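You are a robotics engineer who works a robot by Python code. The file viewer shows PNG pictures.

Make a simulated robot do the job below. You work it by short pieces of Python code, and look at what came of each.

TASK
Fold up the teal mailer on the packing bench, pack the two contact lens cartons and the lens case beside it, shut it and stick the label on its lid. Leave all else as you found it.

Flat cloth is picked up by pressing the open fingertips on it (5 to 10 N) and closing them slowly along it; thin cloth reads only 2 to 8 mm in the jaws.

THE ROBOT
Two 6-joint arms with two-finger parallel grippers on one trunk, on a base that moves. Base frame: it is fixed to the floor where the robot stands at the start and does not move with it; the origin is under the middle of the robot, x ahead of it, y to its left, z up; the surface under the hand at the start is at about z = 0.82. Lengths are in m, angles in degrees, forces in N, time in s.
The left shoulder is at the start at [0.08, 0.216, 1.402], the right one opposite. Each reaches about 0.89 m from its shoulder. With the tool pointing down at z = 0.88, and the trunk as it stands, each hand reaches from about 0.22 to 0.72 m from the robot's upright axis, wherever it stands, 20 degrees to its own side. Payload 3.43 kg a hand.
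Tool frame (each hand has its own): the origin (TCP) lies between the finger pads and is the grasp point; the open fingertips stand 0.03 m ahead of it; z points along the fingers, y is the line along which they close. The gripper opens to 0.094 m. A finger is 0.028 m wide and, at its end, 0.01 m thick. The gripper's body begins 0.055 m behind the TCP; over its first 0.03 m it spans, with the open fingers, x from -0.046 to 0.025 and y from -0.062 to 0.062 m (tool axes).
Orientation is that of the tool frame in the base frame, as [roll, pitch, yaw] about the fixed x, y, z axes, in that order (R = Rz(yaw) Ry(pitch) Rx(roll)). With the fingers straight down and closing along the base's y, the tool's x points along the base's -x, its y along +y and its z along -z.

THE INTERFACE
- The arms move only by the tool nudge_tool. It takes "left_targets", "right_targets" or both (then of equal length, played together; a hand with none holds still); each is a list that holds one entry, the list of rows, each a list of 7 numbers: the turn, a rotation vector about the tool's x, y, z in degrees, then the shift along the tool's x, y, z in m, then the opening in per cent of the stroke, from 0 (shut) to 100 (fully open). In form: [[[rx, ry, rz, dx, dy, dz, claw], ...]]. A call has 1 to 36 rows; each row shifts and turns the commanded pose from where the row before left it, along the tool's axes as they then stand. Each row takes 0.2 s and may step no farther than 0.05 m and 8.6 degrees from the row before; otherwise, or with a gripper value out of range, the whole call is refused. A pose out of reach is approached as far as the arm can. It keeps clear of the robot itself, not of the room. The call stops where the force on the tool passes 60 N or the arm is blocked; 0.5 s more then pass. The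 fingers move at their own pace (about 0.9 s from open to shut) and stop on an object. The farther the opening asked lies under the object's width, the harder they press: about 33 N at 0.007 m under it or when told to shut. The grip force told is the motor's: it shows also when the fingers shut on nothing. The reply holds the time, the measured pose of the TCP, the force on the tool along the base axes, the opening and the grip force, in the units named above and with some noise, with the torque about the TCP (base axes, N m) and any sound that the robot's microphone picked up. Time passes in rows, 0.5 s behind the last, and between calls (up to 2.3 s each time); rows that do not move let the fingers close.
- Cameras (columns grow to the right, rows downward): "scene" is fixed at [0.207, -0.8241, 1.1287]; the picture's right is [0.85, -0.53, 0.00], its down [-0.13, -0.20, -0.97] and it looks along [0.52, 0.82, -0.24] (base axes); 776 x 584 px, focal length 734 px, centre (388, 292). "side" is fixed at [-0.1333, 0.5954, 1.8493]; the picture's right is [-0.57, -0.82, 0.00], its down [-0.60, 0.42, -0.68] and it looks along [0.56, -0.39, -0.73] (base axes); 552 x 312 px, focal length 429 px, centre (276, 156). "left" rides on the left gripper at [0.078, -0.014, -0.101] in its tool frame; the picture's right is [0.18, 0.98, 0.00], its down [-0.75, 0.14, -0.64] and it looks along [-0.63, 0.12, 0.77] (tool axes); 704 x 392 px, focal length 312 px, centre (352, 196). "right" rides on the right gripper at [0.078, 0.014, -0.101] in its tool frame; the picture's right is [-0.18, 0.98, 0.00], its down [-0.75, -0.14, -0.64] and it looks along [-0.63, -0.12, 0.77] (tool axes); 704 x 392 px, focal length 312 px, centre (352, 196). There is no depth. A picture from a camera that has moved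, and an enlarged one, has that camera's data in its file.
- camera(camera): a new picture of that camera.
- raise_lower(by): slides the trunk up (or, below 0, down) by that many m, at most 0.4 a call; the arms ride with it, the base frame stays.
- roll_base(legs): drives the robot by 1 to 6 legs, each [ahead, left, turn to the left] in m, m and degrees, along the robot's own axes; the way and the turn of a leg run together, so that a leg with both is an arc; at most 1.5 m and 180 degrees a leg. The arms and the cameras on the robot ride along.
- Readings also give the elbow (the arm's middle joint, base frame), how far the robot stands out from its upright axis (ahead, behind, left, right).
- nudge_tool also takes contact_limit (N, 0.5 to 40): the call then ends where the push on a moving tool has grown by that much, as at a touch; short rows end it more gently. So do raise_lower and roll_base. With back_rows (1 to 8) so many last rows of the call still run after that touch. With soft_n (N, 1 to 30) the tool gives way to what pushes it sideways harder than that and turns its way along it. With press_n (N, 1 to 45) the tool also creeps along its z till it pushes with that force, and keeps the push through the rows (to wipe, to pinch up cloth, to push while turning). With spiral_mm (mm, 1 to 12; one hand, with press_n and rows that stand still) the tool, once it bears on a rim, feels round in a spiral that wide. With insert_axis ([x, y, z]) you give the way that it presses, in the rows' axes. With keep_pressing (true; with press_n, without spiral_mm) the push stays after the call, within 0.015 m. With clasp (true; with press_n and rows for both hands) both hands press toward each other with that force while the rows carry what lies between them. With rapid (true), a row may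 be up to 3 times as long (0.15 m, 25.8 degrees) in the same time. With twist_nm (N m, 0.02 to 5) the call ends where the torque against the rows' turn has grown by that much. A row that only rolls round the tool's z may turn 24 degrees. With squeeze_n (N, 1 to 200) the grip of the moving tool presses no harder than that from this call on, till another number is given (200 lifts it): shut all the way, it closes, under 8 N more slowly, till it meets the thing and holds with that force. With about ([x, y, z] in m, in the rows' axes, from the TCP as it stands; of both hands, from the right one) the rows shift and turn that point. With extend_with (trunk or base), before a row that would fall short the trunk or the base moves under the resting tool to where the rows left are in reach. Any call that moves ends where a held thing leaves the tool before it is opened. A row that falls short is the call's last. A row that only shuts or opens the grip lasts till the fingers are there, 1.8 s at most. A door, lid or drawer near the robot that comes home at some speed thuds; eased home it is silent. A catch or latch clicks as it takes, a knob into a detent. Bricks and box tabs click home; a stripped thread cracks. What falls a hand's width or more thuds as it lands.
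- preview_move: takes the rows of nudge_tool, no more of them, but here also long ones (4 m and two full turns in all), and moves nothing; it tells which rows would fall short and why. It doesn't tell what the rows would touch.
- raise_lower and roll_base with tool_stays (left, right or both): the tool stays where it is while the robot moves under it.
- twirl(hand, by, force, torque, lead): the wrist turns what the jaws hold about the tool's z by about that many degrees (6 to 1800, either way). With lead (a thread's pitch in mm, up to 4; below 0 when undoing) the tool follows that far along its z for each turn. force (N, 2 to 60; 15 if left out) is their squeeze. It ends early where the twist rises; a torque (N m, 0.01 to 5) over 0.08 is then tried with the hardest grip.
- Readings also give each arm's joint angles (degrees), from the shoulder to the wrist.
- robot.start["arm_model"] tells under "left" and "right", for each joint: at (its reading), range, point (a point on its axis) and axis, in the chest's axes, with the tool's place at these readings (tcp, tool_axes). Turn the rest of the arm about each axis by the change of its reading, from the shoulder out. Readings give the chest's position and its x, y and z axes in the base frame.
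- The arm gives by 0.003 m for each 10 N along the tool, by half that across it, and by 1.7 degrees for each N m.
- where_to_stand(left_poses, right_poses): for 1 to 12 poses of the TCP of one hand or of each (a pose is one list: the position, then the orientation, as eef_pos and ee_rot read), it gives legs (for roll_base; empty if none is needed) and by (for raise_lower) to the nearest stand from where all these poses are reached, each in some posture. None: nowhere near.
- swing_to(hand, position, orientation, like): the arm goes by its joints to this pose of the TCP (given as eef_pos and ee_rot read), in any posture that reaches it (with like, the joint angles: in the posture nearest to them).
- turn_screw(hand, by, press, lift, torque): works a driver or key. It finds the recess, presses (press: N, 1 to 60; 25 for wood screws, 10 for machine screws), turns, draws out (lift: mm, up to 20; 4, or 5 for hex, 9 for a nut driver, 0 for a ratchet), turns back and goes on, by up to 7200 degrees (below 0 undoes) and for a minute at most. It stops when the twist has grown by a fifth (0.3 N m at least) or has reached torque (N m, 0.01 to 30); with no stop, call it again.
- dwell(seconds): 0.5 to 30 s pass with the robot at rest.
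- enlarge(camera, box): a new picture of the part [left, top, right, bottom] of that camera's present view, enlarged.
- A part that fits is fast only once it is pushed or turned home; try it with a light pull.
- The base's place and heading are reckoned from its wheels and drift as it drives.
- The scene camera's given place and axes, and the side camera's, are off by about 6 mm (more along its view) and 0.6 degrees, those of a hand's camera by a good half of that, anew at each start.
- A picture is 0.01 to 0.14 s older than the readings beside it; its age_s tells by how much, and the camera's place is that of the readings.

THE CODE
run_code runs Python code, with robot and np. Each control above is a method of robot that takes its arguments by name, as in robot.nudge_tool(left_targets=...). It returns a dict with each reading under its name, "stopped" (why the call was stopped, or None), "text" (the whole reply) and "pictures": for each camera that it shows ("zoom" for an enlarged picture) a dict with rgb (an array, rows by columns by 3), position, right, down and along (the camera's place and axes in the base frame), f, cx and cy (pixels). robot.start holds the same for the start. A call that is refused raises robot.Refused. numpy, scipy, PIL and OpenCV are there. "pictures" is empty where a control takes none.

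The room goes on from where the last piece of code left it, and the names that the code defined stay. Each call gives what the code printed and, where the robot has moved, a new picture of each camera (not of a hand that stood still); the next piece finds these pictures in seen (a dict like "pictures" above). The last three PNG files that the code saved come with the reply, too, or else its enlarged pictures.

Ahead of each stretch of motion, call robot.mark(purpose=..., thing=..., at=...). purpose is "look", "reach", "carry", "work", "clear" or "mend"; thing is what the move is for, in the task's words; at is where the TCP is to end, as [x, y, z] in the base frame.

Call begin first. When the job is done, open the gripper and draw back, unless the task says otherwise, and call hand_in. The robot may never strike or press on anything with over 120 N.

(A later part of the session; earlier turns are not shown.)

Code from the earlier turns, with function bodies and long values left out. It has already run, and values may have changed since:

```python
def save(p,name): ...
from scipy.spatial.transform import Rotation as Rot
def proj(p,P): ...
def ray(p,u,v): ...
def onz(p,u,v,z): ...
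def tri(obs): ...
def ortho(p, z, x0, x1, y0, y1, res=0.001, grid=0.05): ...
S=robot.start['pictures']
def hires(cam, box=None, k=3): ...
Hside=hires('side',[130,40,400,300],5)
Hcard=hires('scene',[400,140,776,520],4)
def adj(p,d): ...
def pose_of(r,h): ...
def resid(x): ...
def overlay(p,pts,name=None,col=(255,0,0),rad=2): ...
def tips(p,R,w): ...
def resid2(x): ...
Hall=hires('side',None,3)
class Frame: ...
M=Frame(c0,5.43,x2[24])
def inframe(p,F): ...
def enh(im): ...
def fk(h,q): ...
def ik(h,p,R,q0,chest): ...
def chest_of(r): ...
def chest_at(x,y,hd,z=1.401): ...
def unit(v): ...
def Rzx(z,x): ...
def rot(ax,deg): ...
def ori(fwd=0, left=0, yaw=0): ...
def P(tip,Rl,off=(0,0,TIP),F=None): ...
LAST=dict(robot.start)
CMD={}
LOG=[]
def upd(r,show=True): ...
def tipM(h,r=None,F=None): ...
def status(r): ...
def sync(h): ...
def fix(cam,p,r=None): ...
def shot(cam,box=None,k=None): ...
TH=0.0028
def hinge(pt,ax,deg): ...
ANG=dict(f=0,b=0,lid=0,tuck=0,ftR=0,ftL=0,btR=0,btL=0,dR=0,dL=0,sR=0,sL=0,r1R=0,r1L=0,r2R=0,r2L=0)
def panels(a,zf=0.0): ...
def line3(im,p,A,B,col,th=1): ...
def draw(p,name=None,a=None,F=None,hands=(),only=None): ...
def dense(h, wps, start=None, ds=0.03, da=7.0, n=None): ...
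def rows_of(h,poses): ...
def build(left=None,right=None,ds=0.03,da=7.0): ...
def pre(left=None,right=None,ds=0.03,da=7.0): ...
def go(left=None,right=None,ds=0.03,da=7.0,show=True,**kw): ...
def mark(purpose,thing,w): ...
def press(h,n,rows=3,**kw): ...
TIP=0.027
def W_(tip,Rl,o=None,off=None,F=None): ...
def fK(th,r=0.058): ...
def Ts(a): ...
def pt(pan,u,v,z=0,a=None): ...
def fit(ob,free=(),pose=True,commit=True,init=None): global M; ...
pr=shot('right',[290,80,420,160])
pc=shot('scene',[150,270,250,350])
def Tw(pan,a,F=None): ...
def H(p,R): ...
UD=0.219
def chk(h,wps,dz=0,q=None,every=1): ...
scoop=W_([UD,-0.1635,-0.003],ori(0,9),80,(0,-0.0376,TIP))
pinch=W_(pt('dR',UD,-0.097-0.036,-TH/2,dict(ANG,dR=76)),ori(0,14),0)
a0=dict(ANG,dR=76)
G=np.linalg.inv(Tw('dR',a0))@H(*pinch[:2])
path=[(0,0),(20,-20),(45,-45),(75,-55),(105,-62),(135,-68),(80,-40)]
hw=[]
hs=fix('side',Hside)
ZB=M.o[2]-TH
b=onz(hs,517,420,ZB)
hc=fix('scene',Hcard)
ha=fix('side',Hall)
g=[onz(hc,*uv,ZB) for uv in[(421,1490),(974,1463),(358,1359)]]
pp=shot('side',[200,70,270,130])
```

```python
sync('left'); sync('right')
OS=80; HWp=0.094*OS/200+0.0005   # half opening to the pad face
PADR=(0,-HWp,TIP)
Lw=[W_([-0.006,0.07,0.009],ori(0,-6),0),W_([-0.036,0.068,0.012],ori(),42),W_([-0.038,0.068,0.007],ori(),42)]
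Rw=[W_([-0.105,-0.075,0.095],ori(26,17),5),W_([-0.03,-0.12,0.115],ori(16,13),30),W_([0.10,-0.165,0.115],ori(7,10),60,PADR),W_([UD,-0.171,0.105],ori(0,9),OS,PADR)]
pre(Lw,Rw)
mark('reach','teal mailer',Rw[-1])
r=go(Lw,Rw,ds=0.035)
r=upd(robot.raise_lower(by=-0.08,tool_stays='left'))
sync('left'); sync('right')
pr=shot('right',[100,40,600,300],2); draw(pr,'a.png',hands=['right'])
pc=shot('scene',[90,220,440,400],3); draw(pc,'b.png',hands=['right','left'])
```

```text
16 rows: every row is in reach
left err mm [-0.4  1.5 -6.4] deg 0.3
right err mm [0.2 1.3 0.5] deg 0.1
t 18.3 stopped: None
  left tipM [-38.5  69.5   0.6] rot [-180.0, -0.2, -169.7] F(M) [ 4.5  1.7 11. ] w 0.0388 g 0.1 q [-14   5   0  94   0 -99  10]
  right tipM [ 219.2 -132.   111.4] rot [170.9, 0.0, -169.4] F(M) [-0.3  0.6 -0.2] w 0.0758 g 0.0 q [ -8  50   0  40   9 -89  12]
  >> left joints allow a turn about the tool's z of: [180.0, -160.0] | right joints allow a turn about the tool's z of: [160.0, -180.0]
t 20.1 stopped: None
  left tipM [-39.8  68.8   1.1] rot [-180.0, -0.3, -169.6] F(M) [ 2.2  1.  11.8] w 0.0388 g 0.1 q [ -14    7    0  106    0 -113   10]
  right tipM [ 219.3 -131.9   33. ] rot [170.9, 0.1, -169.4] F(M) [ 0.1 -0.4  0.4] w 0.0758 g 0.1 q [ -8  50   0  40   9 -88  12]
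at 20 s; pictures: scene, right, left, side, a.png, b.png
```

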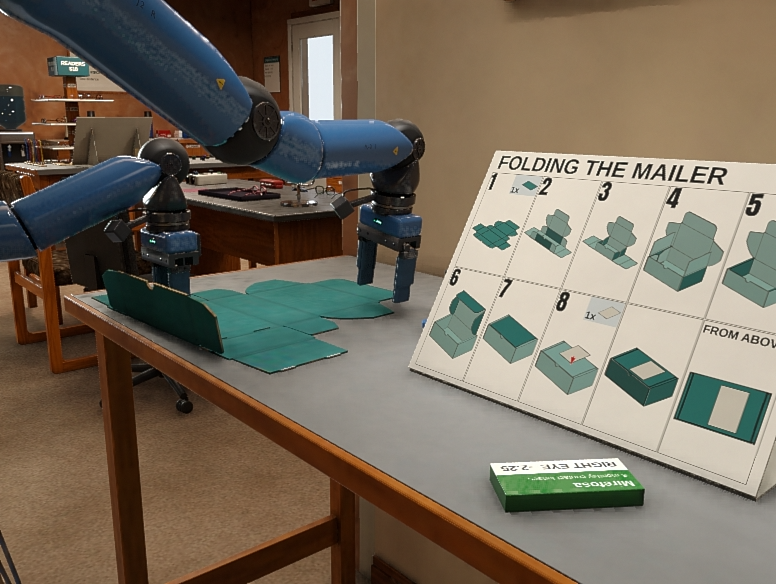

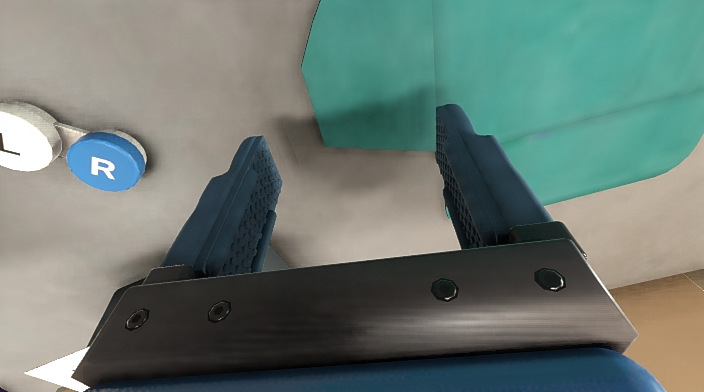

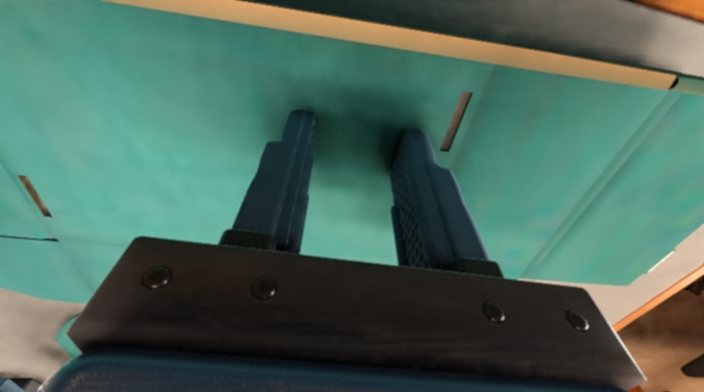

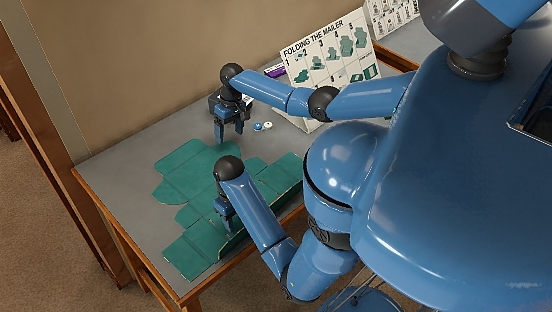

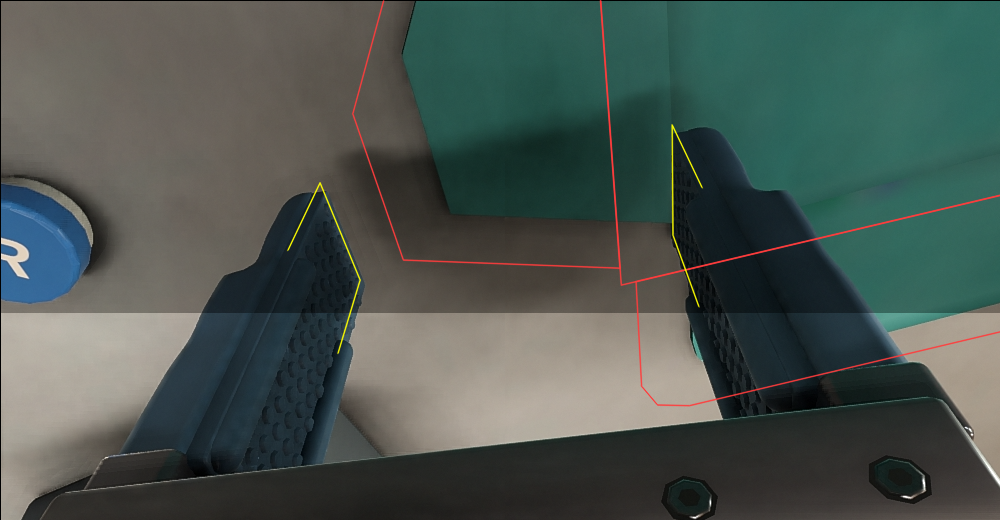

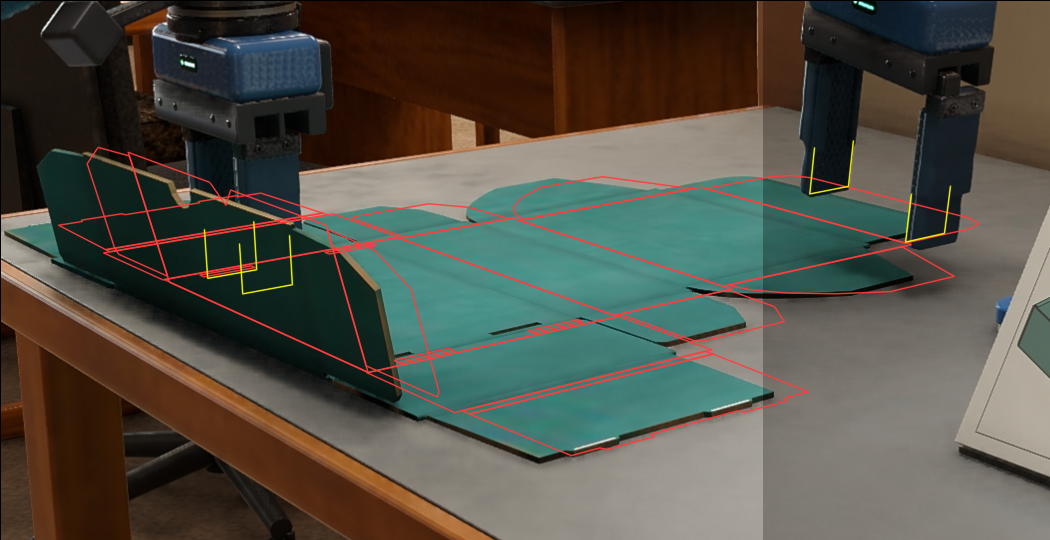

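```python
pl=shot('left',[0,0,704,320],2); save(pl,'c.png')
ps=shot('side',[140,125,320,290],5); save(ps,'a.png'); save(pc,'b.png')
```

```text
at 20 s; pictures: c.png, a.png, b.png
```

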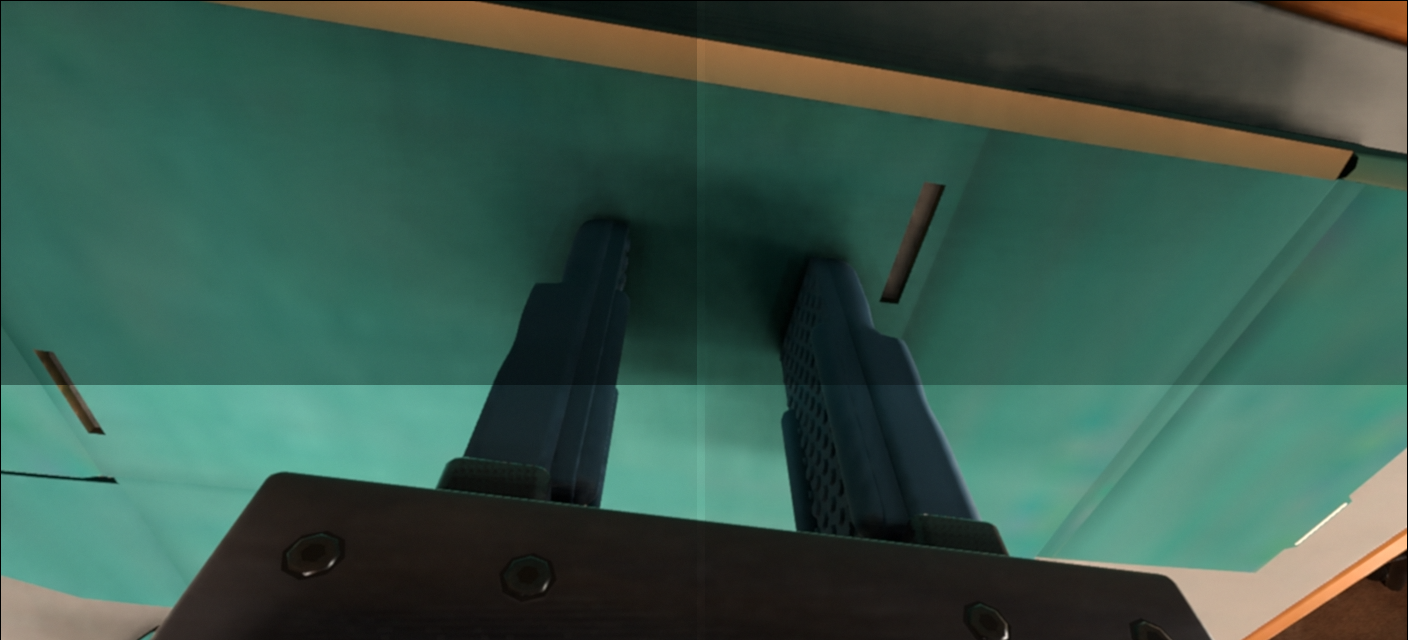

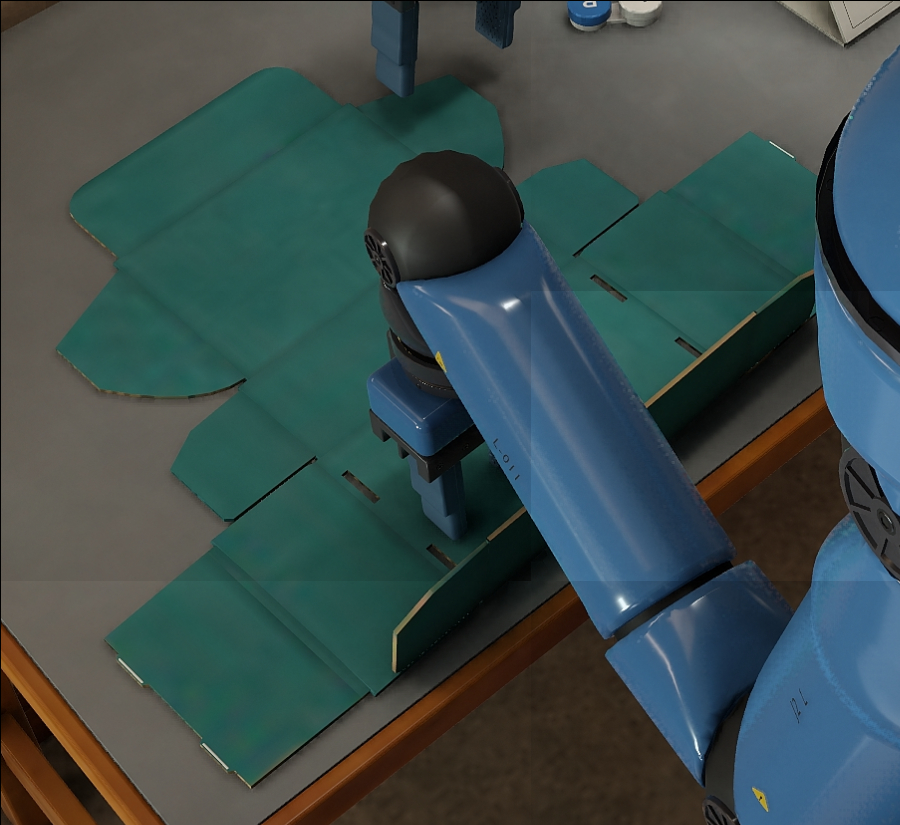

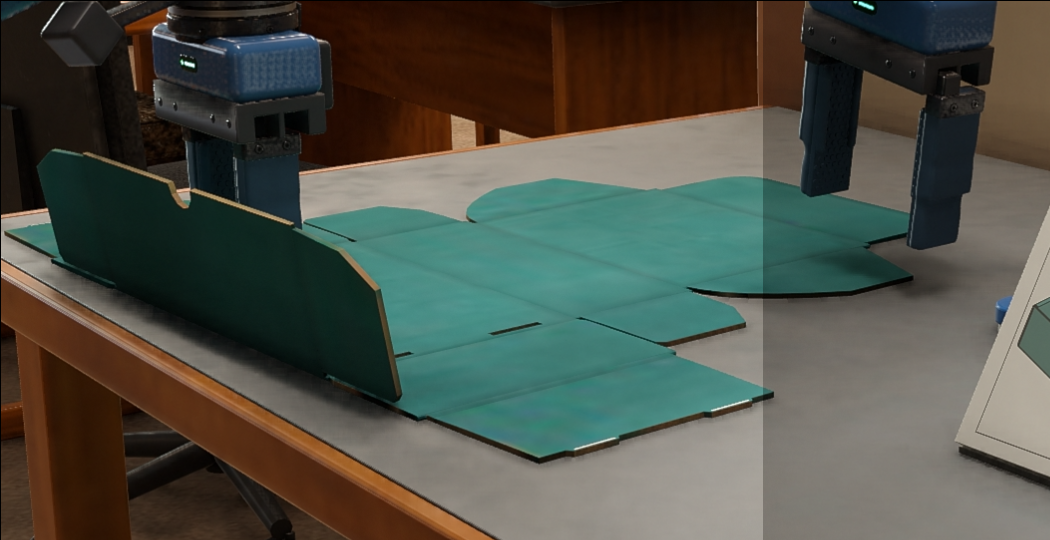

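```python
fit([(pc,'r2R',(-.063,-.262,0),(538,457)),(pc,'r2R',(.063,-.262,0),(774,392)),(pc,'r2L',(-.063,.262,0),(5,232)),(pc,'dR',(.248,-.1625,0),(913,276)),(pc,'dL',(.248,.1625,0),(553,178)),(pc,'btR',(.1255,-.169,0),(746,323)),
(pc,'ftR',(-.1255,-.169,-TH),(375,291)),(pc,'f',(-.143,-.1045,-TH),(291,225)),(pc,'f',(-.143,.1045,-TH),(84,153)),
(pl,'base',(.051,-.099,0),(104,434)),(pl,'base',(-.022,.099,0),(879,302)),(pl,'r2L',(.063,.262,0),(1257,572)),(pl,'f',(-.143,.1045,-TH),(1354,151)),
(ps,'r2L',(.063,.262,0),(105,637)),(ps,'r2L',(-.063,.262,0),(251,785)),(ps,'r2R',(.063,-.262,0),(751,132)),(ps,'dR',(.248,-.1625,0),(450,76)),(ps,'dL',(.248,.1625,0),(57,349)),
(pr,'dR',(.248,-.1625,0),(450,213)),(pr,'dR',(.202,-.1625,0),(403,54))],free=['f'])
status(LAST)
draw(pr,'a.png',hands=['right']);
for uv in[(450,213),(403,54),(670,150),(667,20)]: print(np.round(M.l(onz(pr,*uv,M.o[2]))*1000,1))
```

```text
pose [0.5346 0.2409 0.8253] 12.47 shift [-20.4   8.    0. ] {'f': 80.9}
res mm [ 0.5  0.5 -0.2 -0.1 -0.6 -0.3 -0.2 -0.4  0.5  0.3 -0.4 -0.5  0.6  0.4 -0.3  1.1 -0.7  1.4  0.4  0.7 -0.   0.6 -1.5  0.8 -0.5  1.  -0.1  1.3  0.9  1.1 -1.2
 -0.2 -0.2 -0.8 -1.5  0.3 -1.4 -2.5 -2.4 -3.5]
t 20.1 stopped: None
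  left tipM [-17.2  61.5   1.1] rot [-180.0, -0.3, -169.6] F(M) [ 2.3  0.9 11.8] w 0.0388 g 0.1 q [ -14    7    0  106    0 -113   10]
  right tipM [ 234.9 -147.9   33. ] rot [170.9, 0.1, -169.4] F(M) [ 0.1 -0.4  0.4] w 0.0758 g 0.1 q [ -8  50   0  40   9 -88  12]
[ 251.1 -161.9    0. ]
[ 205.8 -161.3    0. ]
[249.9 -96.7   0. ]
[214.5 -96.    0. ]
at 20 s; pictures: a.png
```

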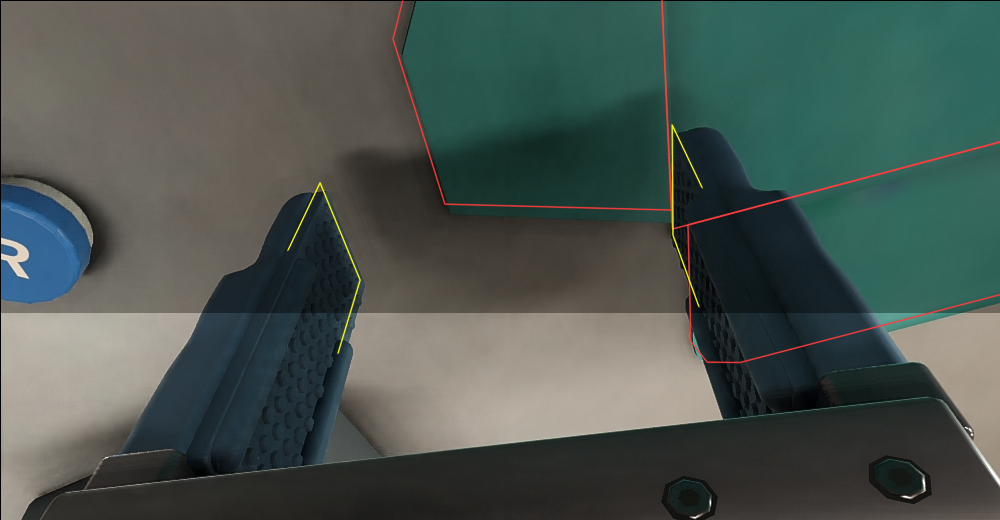

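```python
BIAS={'left':np.array([0.2,0.2,-0.1]),'right':np.array([-0.2,-0.2,-0.2])}
def force(h,r=None): return np.array((r or LAST)[h+'_wrist_force'])-BIAS[h]
def sync(h):
    p,R=pose_of(LAST,h); F=force(h)
    if np.linalg.norm(F)>1.5:
        f=R.T@F; p=p-R@(f*np.array([0.0002,0.0002,0.00042]))
    CMD[h]=(p,R)
def where(h,off): p,R=pose_of(LAST,h); return np.round(M.l(p+R@np.array(off))*1000,1)
robot.mark(purpose='work',thing='teal mailer',at=LAST['left_eef_pos'])
r=press('left',28,2,keep_pressing=True)
sync('right'); UD=0.223; RS=ori(0,8)
PADR=(0,-LAST['right_width']/2-0.0005,TIP)
w=W_([UD,-0.1655,0.004],RS,OS,PADR); mark('reach','teal mailer',w)
r=go(None,[W_([UD,-0.169,0.014],RS,OS,PADR),w],ds=0.015,show=False); print(where('right',PADR))
r=go(None,[W_([UD,-0.1655,-0.008],RS,OS,PADR)],ds=0.002,contact_limit=2.0); print(where('right',PADR))
pr=shot('right',[200,60,380,200]); draw(pr,'a.png',hands=['right'])
pc=shot('scene',[345,285,425,335]); draw(pc,'b.png',hands=['right'])
```

```text
t 20.6 stopped: None
  left tipM [-17.2  61.5   1. ] rot [-180.0, -0.1, -169.6] F(M) [ 1.5  2.3 26.3] w 0.0388 g 0.0 q [ -14    7    0  106    0 -113   10]
  right tipM [ 232.7 -149.3   32.8] rot [170.9, 0.1, -169.4] F(M) [-0.2  0.7 -0.6] w 0.0758 g 0.0 q [ -8  50   0  40   9 -88  12]
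  >> left joints allow a turn about the tool's z of: [180.0, -160.0]
[ 226.  -164.9    4.2]
right err mm [2.5 0.9 7.2] deg 0.5
t 23.7 stopped: stopped in row 4 (right hand): the force on the tool changed by as much as was asked; the commanded pose now lies on the row's line, as far along as the tool got
  left tipM [-17.2  61.5   1. ] rot [-180.0, -0.1, -169.6] F(M) [ 1.1  2.5 28.5] w 0.0388 g 0.0 q [ -14    7    0  106    0 -113   10]
  right tipM [ 225.5 -126.7    4.5] rot [172.3, -0.1, -167.9] F(M) [ 1.1  0.2 -0.2] w 0.0758 g 0.0 q [-10  52   0  31   8 -82  12]
  >> right joints allow a turn about the tool's z of: [160.0, -180.0] | stopped in row 4 (right hand): the force on the tool changed by as much as was asked; the commanded pose now lies on the row's line, as far along as the tool got
[ 225.2 -164.7   -0.6]
at 24 s; pictures: scene, right, side, a.png, b.png
```

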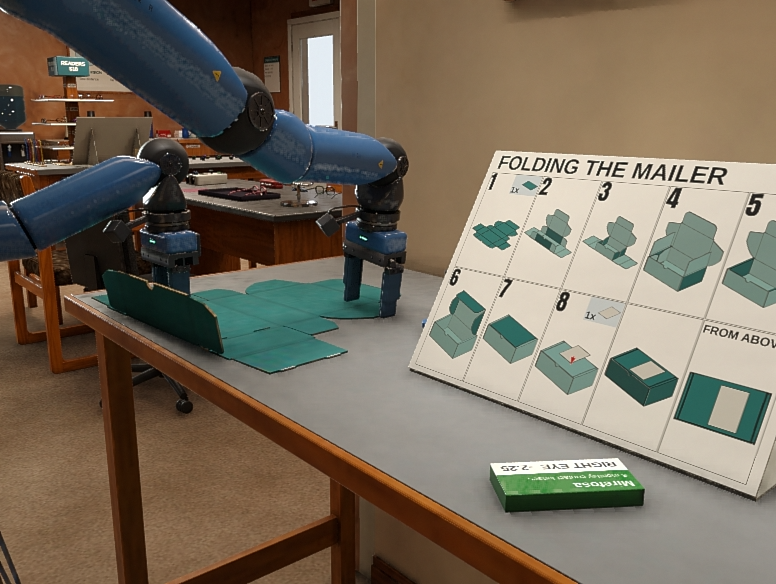

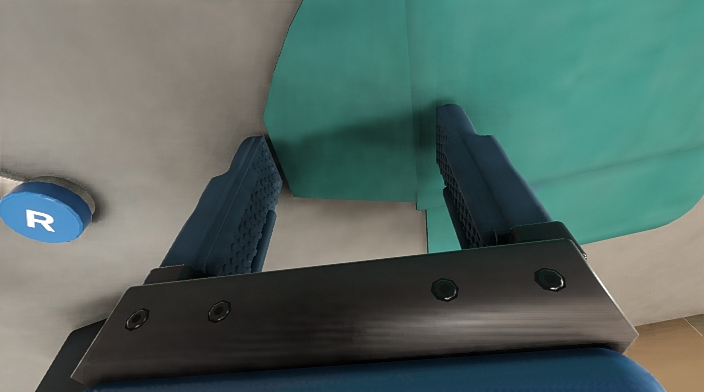

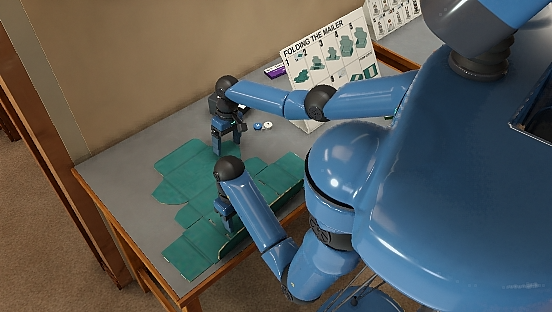

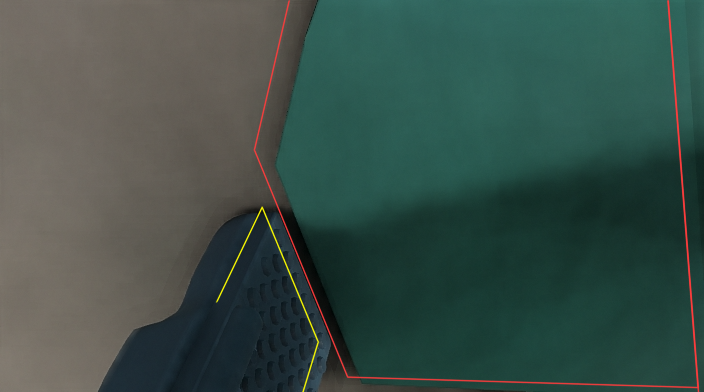

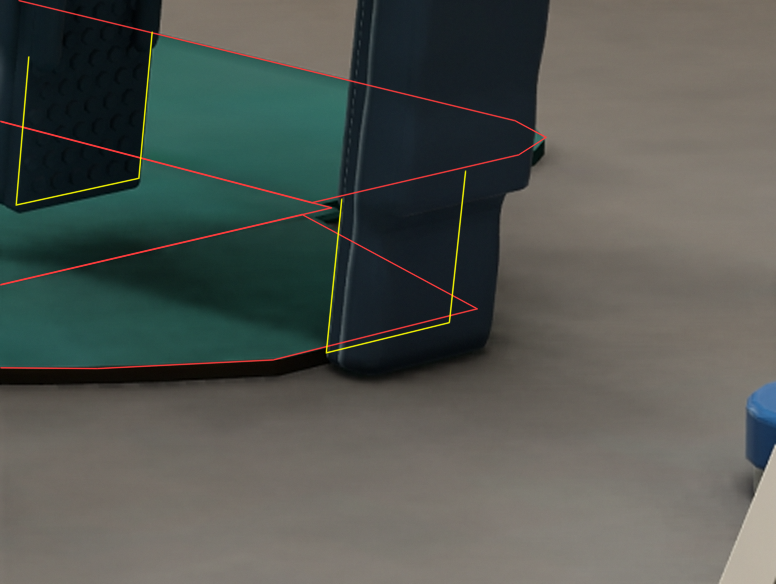

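```python
sync('right'); c=where('right',PADR)/1000; print(c); RS=ori(0,5)
w=W_([c[0],c[1]+0.0075,c[2]-0.0006],RS,OS,PADR); mark('reach','teal mailer',w)
r=go(None,[W_([c[0],c[1]+0.0015,c[2]-0.0005],RS,OS,PADR),w],ds=0.001,da=1.6,contact_limit=2.5); print(where('right',PADR))
pr=shot('right',[200,60,380,200]); draw(pr,'a.png',hands=['right'])
pc=shot('scene',[345,285,425,335]); draw(pc,'b.png',hands=['right'])
```

```text
[ 0.2252 -0.1647 -0.0006]
right err mm [ 0.8 -8.7  2.7] deg 2.3
t 24.6 stopped: stopped in row 2 (right hand): the force on the tool changed by as much as was asked; the commanded pose now lies on the row's line, as far along as the tool got
  left tipM [-17.2  61.5   1. ] rot [-180.0, -0.1, -169.6] F(M) [-0.3  3.  28.2] w 0.0388 g 0.0 q [ -14    7    0  106    0 -113   10]
  right tipM [ 226.  -126.6    5. ] rot [172.7, 0.1, -167.7] F(M) [-0.3 -0.5  0.2] w 0.0758 g 0.0 q [-10  52   0  31   7 -82  12]
  >> right joints allow a turn about the tool's z of: [160.0, -180.0] | stopped in row 2 (right hand): the force on the tool changed by as much as was asked; the commanded pose now lies on the row's line, as far along as the tool got
[ 225.9 -164.7    0.1]
at 25 s; pictures: scene, side, a.png, b.png
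```

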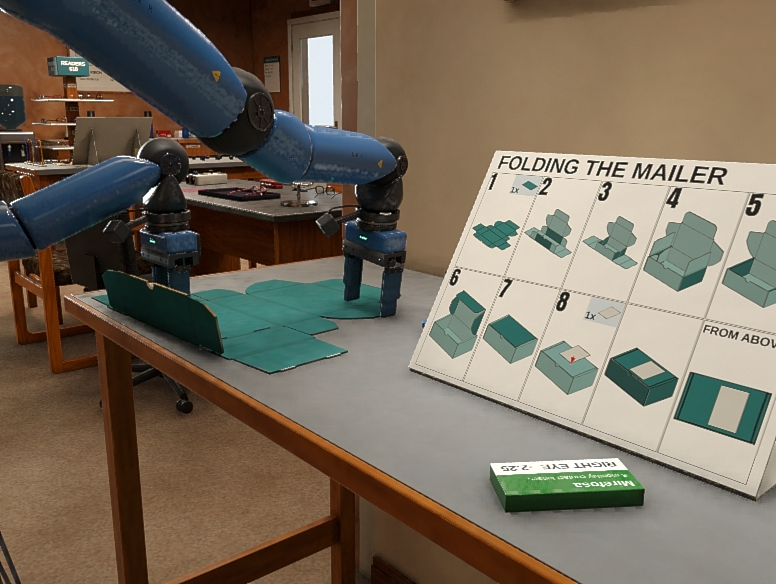

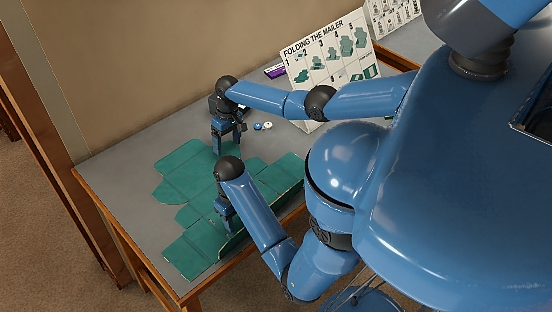

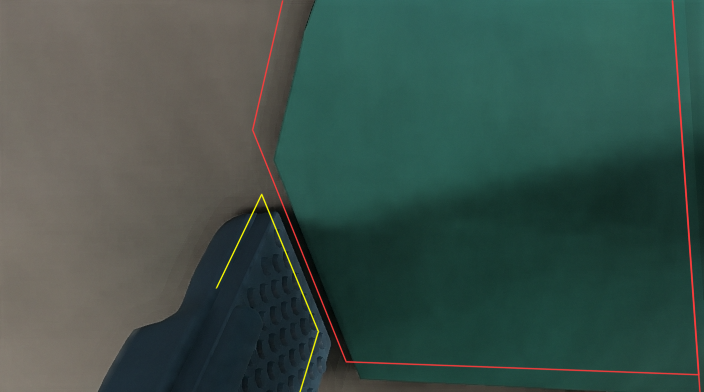

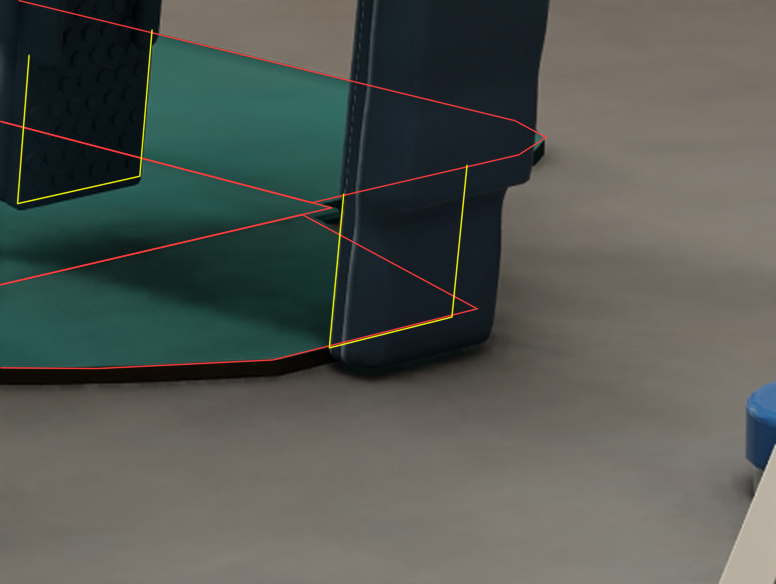

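```python
sync('right')
w=W_([0.2255,-0.1595,-0.0013],RS,OS,PADR); mark('reach','teal mailer',w)
r=go(None,[W_([0.2255,-0.163,-0.0011],RS,OS,PADR),w,w],ds=0.002,da=3); print(where('right',PADR))
pr=shot('right',[200,60,380,200]); save(pr,'a.png')
pc=shot('scene',[345,285,425,335]); draw(pc,'b.png')
```

```text
right err mm [ 0.4 -3.   0. ] deg 0.3
t 25.7 stopped: None
  left tipM [-17.3  61.4   1. ] rot [-180.0, -0.1, -169.6] F(M) [-0.1  4.1 27.9] w 0.0388 g 0.0 q [ -14    7    0  106    0 -113   10]
  right tipM [ 225.9 -124.3    2.1] rot [175.1, -0.1, -167.3] F(M) [ 0.9 -4.8  0.6] w 0.076 g 2.4 q [-11  54   0  26   5 -80  13]
  >> right joints allow a turn about the tool's z of: [160.0, -180.0]
[ 226.  -162.6   -1.2]
at 26 s; pictures: scene, right, side, a.png, b.png
```

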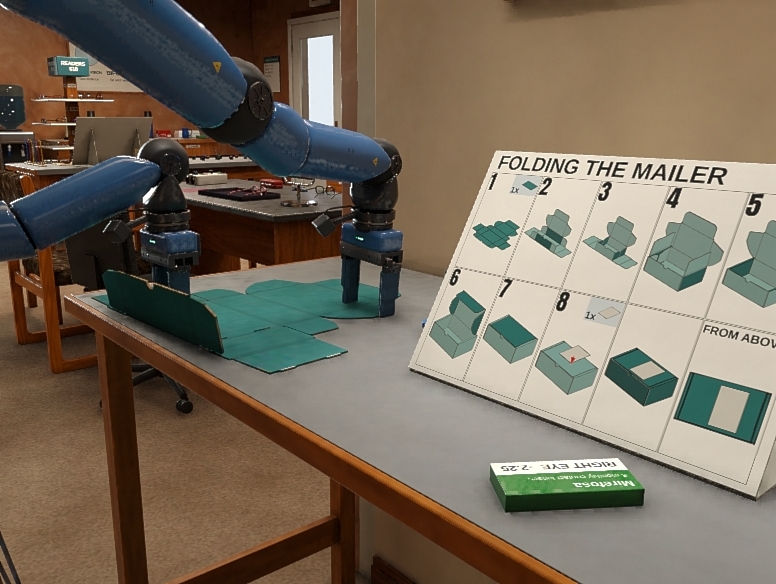

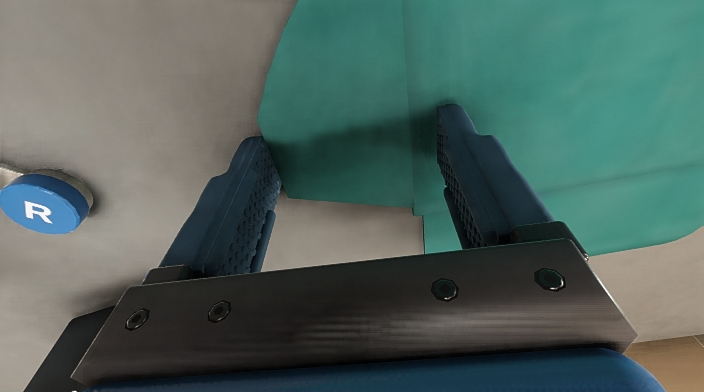

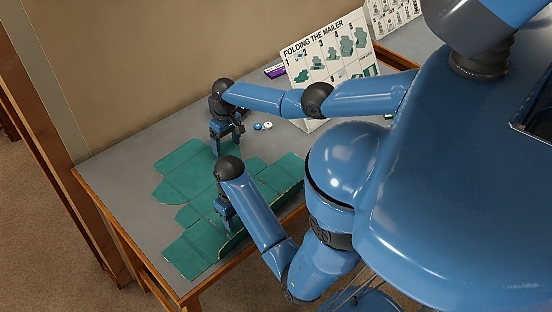

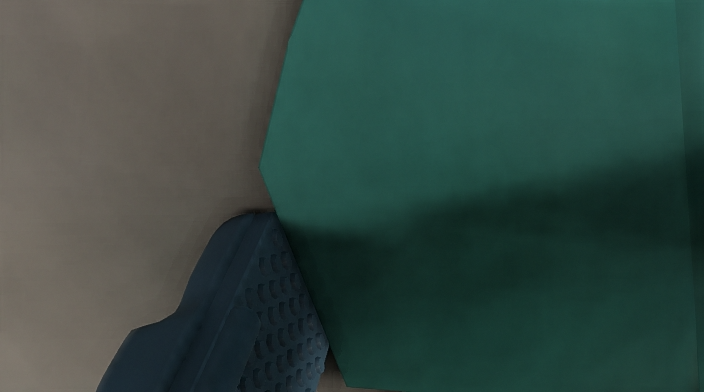

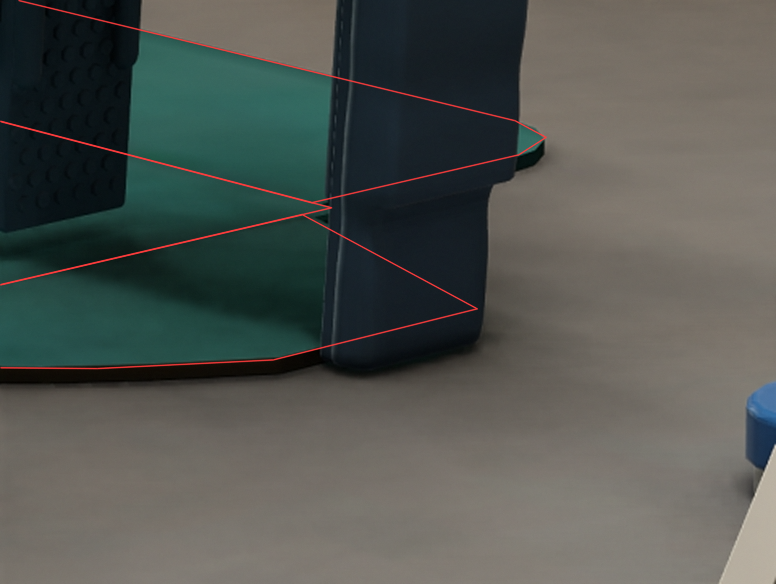

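```python
def dP(d,rad=0.0626,dz=0): return [0.2245,-0.097-rad*np.cos(np.radians(d)),-0.0013+rad*np.sin(np.radians(d))+dz]
Rw=[W_(dP(d),ori(0,5+d*0.1),OS,PADR) for d in(3,7,12,18,25,32,39,46)]
mark('work','teal mailer',Rw[-1])
r=go(None,Rw,ds=0.012); print(where('right',PADR))
pc=shot('scene',[290,240,430,345]); draw(pc,'b.png',dict(ANG,dR=46),hands=['right'])
```

```text
right err mm [-1.2  0.1 -2.1] deg 0.5
t 27.6 stopped: None
  left tipM [-17.2  61.5   1. ] rot [-180.0, -0.1, -169.6] F(M) [ 0.9  3.  27.8] w 0.0388 g 0.2 q [ -14    7    0  106    0 -113   10]
  right tipM [ 223.2 -102.8   48. ] rot [170.8, -0.1, -167.2] F(M) [0.4 0.7 0. ] w 0.0756 g 0.0 q [-12  51   0  42   9 -90  14]
  >> right joints allow a turn about the tool's z of: [150.0, -180.0]
[ 223.4 -140.7   41.9]
at 28 s; pictures: scene, right, side, b.png
```

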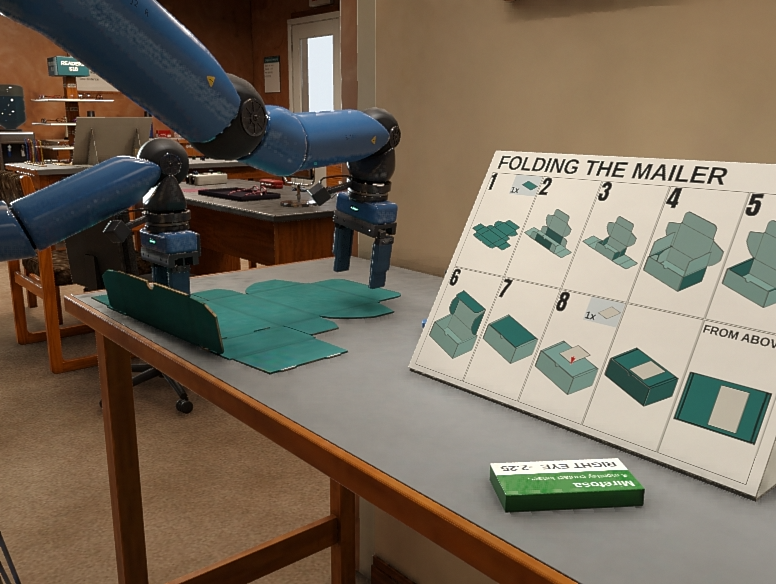

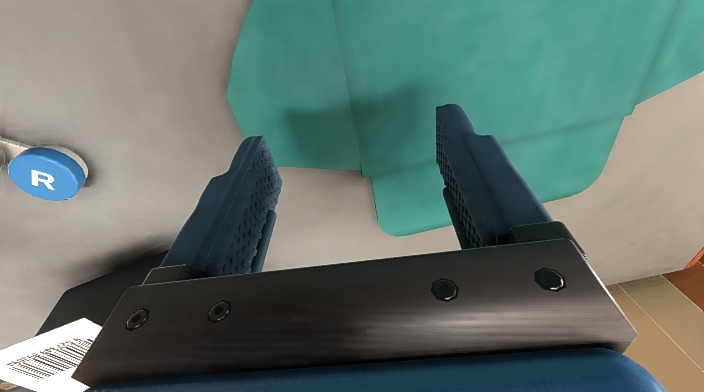

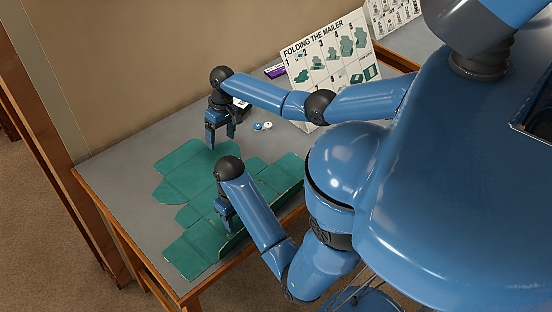

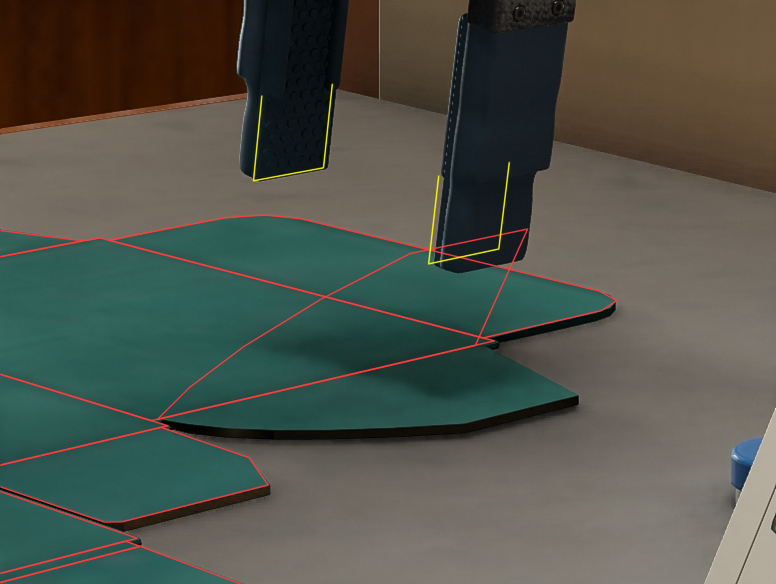

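```python
pc=shot('scene',[320,285,420,335],6); draw(pc,'b.png'); save(pc,'c.png')
pr=shot('right',[180,0,480,250],3); draw(pr,'a.png',hands=['right'])
```

```text
at 28 s; pictures: b.png, c.png, a.png
```

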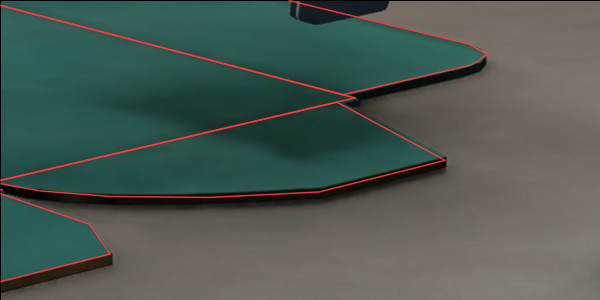

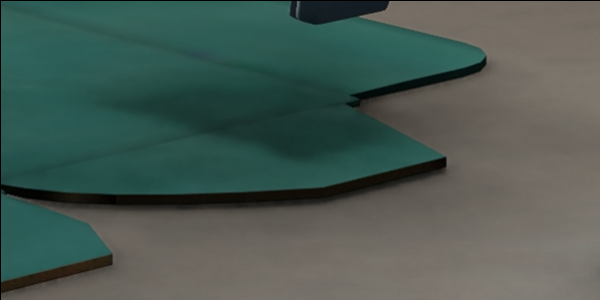

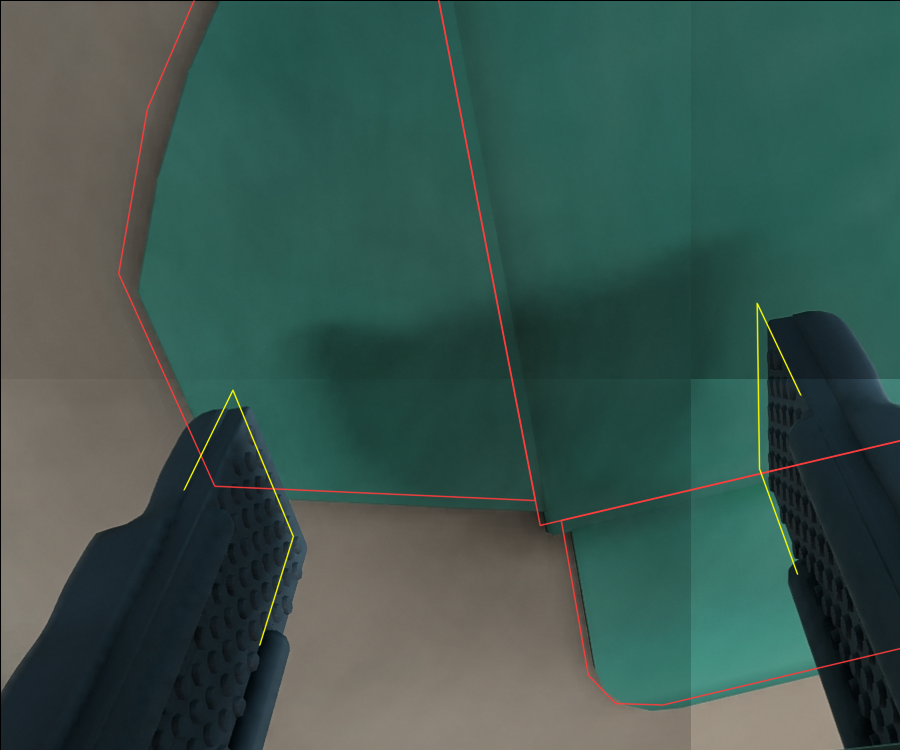

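```python
def fresh(h='right'):
    r=robot.camera(camera=h)
    for k,v in r.items():
        if k not in('pictures','text','stopped'): LAST[k]=v
    return r
r=fresh(); print([k for k in r.keys()]); print(where('right',PADR))
CAMT={'left':np.array([0.078,-0.014,-0.101]),'right':np.array([0.078,0.014,-0.101])}
def camR(p): return np.array([p['right'],p['down'],p['along']]).T
CREL={h:(pose_of(robot.start,h)[1].T@(np.array(S[h]['position'])-pose_of(robot.start,h)[0]),pose_of(robot.start,h)[1].T@camR(S[h])) for h in('left','right')}
print(CREL['right'][0])
def pose_cam(h):
    p=robot.camera(camera=h)['pictures'][h]; R=camR(p)@CREL[h][1].T; R=Rot.from_matrix(R).as_matrix()
    return np.array(p['position'])-R@CREL[h][0],R
p_,R_=pose_cam('right'); print(M.l(p_+R_@np.array(PADR))*1000, M.l(CMD['right'][0]+CMD['right'][1]@np.array(PADR))*1000)
OS=96; PADR=(0,-0.094*OS/200-0.001,TIP); RS=ori(0,2.6)
Rw=[W_([0.2245,-0.160,0.025],ori(0,6),90,PADR),W_([0.2245,-0.167,0.008],RS,OS,PADR),W_([0.2245,-0.1665,0.0],RS,OS,PADR),W_([0.2245,-0.166,-0.0025],RS,OS,PADR)]
mark('mend','teal mailer',Rw[-1])
r=go(None,Rw,ds=0.015); print(where('right',PADR))
p_,R_=pose_cam('right'); print(M.l(p_+R_@np.array(PADR))*1000)
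pr=shot('right',[170,60,350,200]); save(pr,'a.png')
pc=shot('scene',[345,285,425,335]); draw(pc,'b.png')
```

```text
['stopped', 'text', 'taken', 'pictures']
[ 223.4 -140.7   41.9]
[ 0.07867686  0.0133     -0.10126284]
[ 226.26426005 -139.06792296   42.12854759] [ 224.5        -140.48561399   43.7306715 ]
right err mm [ 0.5 -0.3  0.3] deg 0.6
t 29.1 stopped: None
  left tipM [-17.2  61.4   1. ] rot [-180.0, 0.0, -169.6] F(M) [ 0.8  3.7 26.9] w 0.0388 g 0.0 q [ -14    7    0  106    0 -113   10]
  right tipM [ 225.  -120.5   -0.1] rot [178.0, -0.1, -167.4] F(M) [-0.5 -1.3  2.2] w 0.0907 g 0.8 q [-13  57   0  21   2 -78  14]
  >> right joints allow a turn about the tool's z of: [150.0, -180.0]
[ 225.1 -166.6   -1.7]
[ 226.17836435 -165.12303569   -2.57628259]
at 29 s; pictures: scene, right, side, a.png, b.png
```

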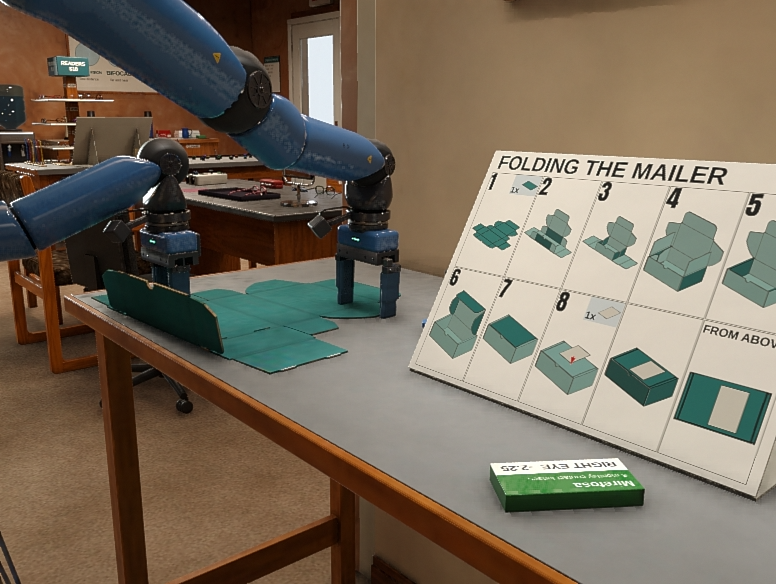

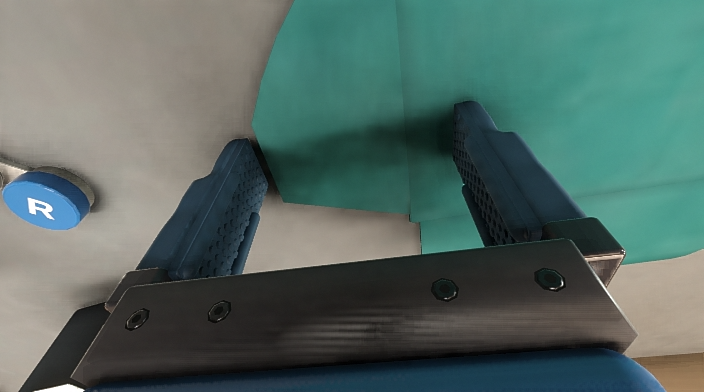

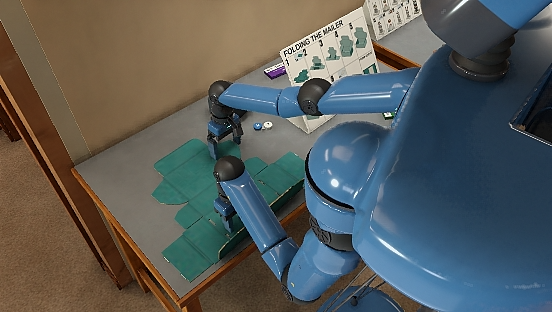

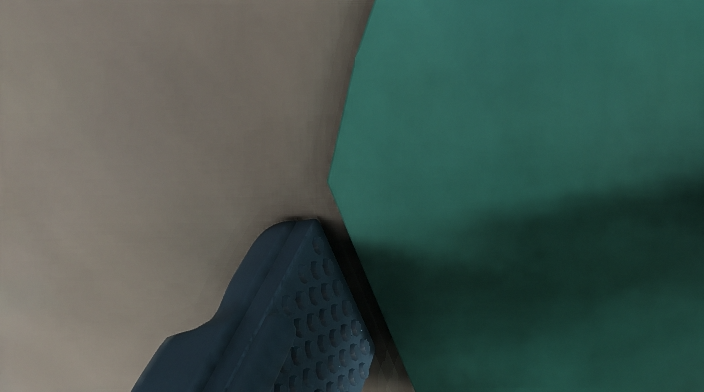

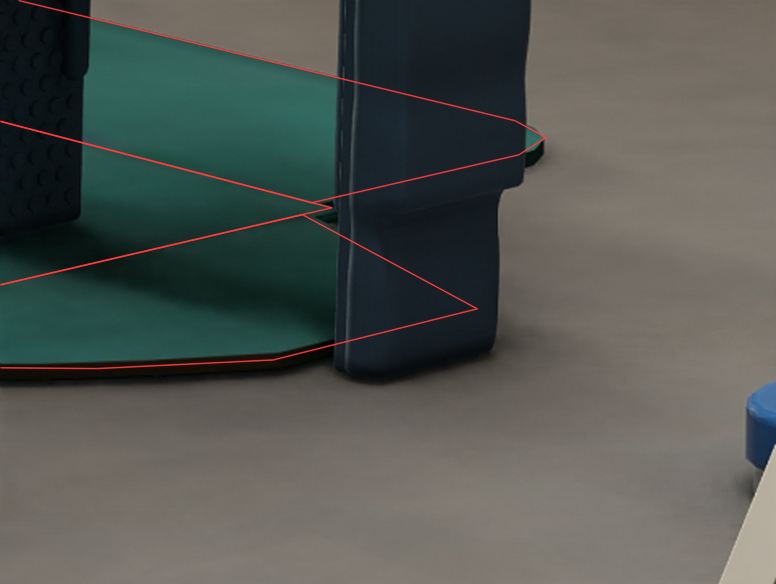

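```python
def dP(d,rad,dz=0): return [0.2245,-0.097-rad*np.cos(np.radians(d)),-0.002+rad*np.sin(np.radians(d))+dz]
w0=W_([0.2245,-0.1588,-0.0025],RS,OS,PADR)
Rw=[W_([0.2245,-0.162,-0.0025],RS,OS,PADR),w0,w0]+[W_(dP(d,rad),ori(0,2.6+d*0.12),OS,PADR) for d,rad in((4,.0617),(11,.0614),(20,.061),(30,.0605),(41,.060),(52,.0585))]
mark('work','teal mailer',Rw[-1])
r=go(None,Rw,ds=0.014); print(where('right',PADR))
pc=shot('scene',[290,240,430,345]); draw(pc,'b.png',dict(ANG,dR=52),hands=['right'])
```

```text
right err mm [-1.8 -1.6 -0.2] deg 0.6
t 31.3 stopped: None
  left tipM [-16.9  61.6   1. ] rot [180.0, 0.1, -169.2] F(M) [-0.2  3.3 27.2] w 0.0388 g 0.0 q [ -14    7    0  106    0 -113   10]
  right tipM [222.7 -89.3  51. ] rot [171.7, 0.0, -167.2] F(M) [ 0.4 -3.5  1.8] w 0.0909 g 1.5 q [-13  52   0  40   8 -90  15]
  >> right joints allow a turn about the tool's z of: [150.0, -180.0]
[ 223.  -135.    44.3]
at 31 s; pictures: scene, right, side, b.png
```

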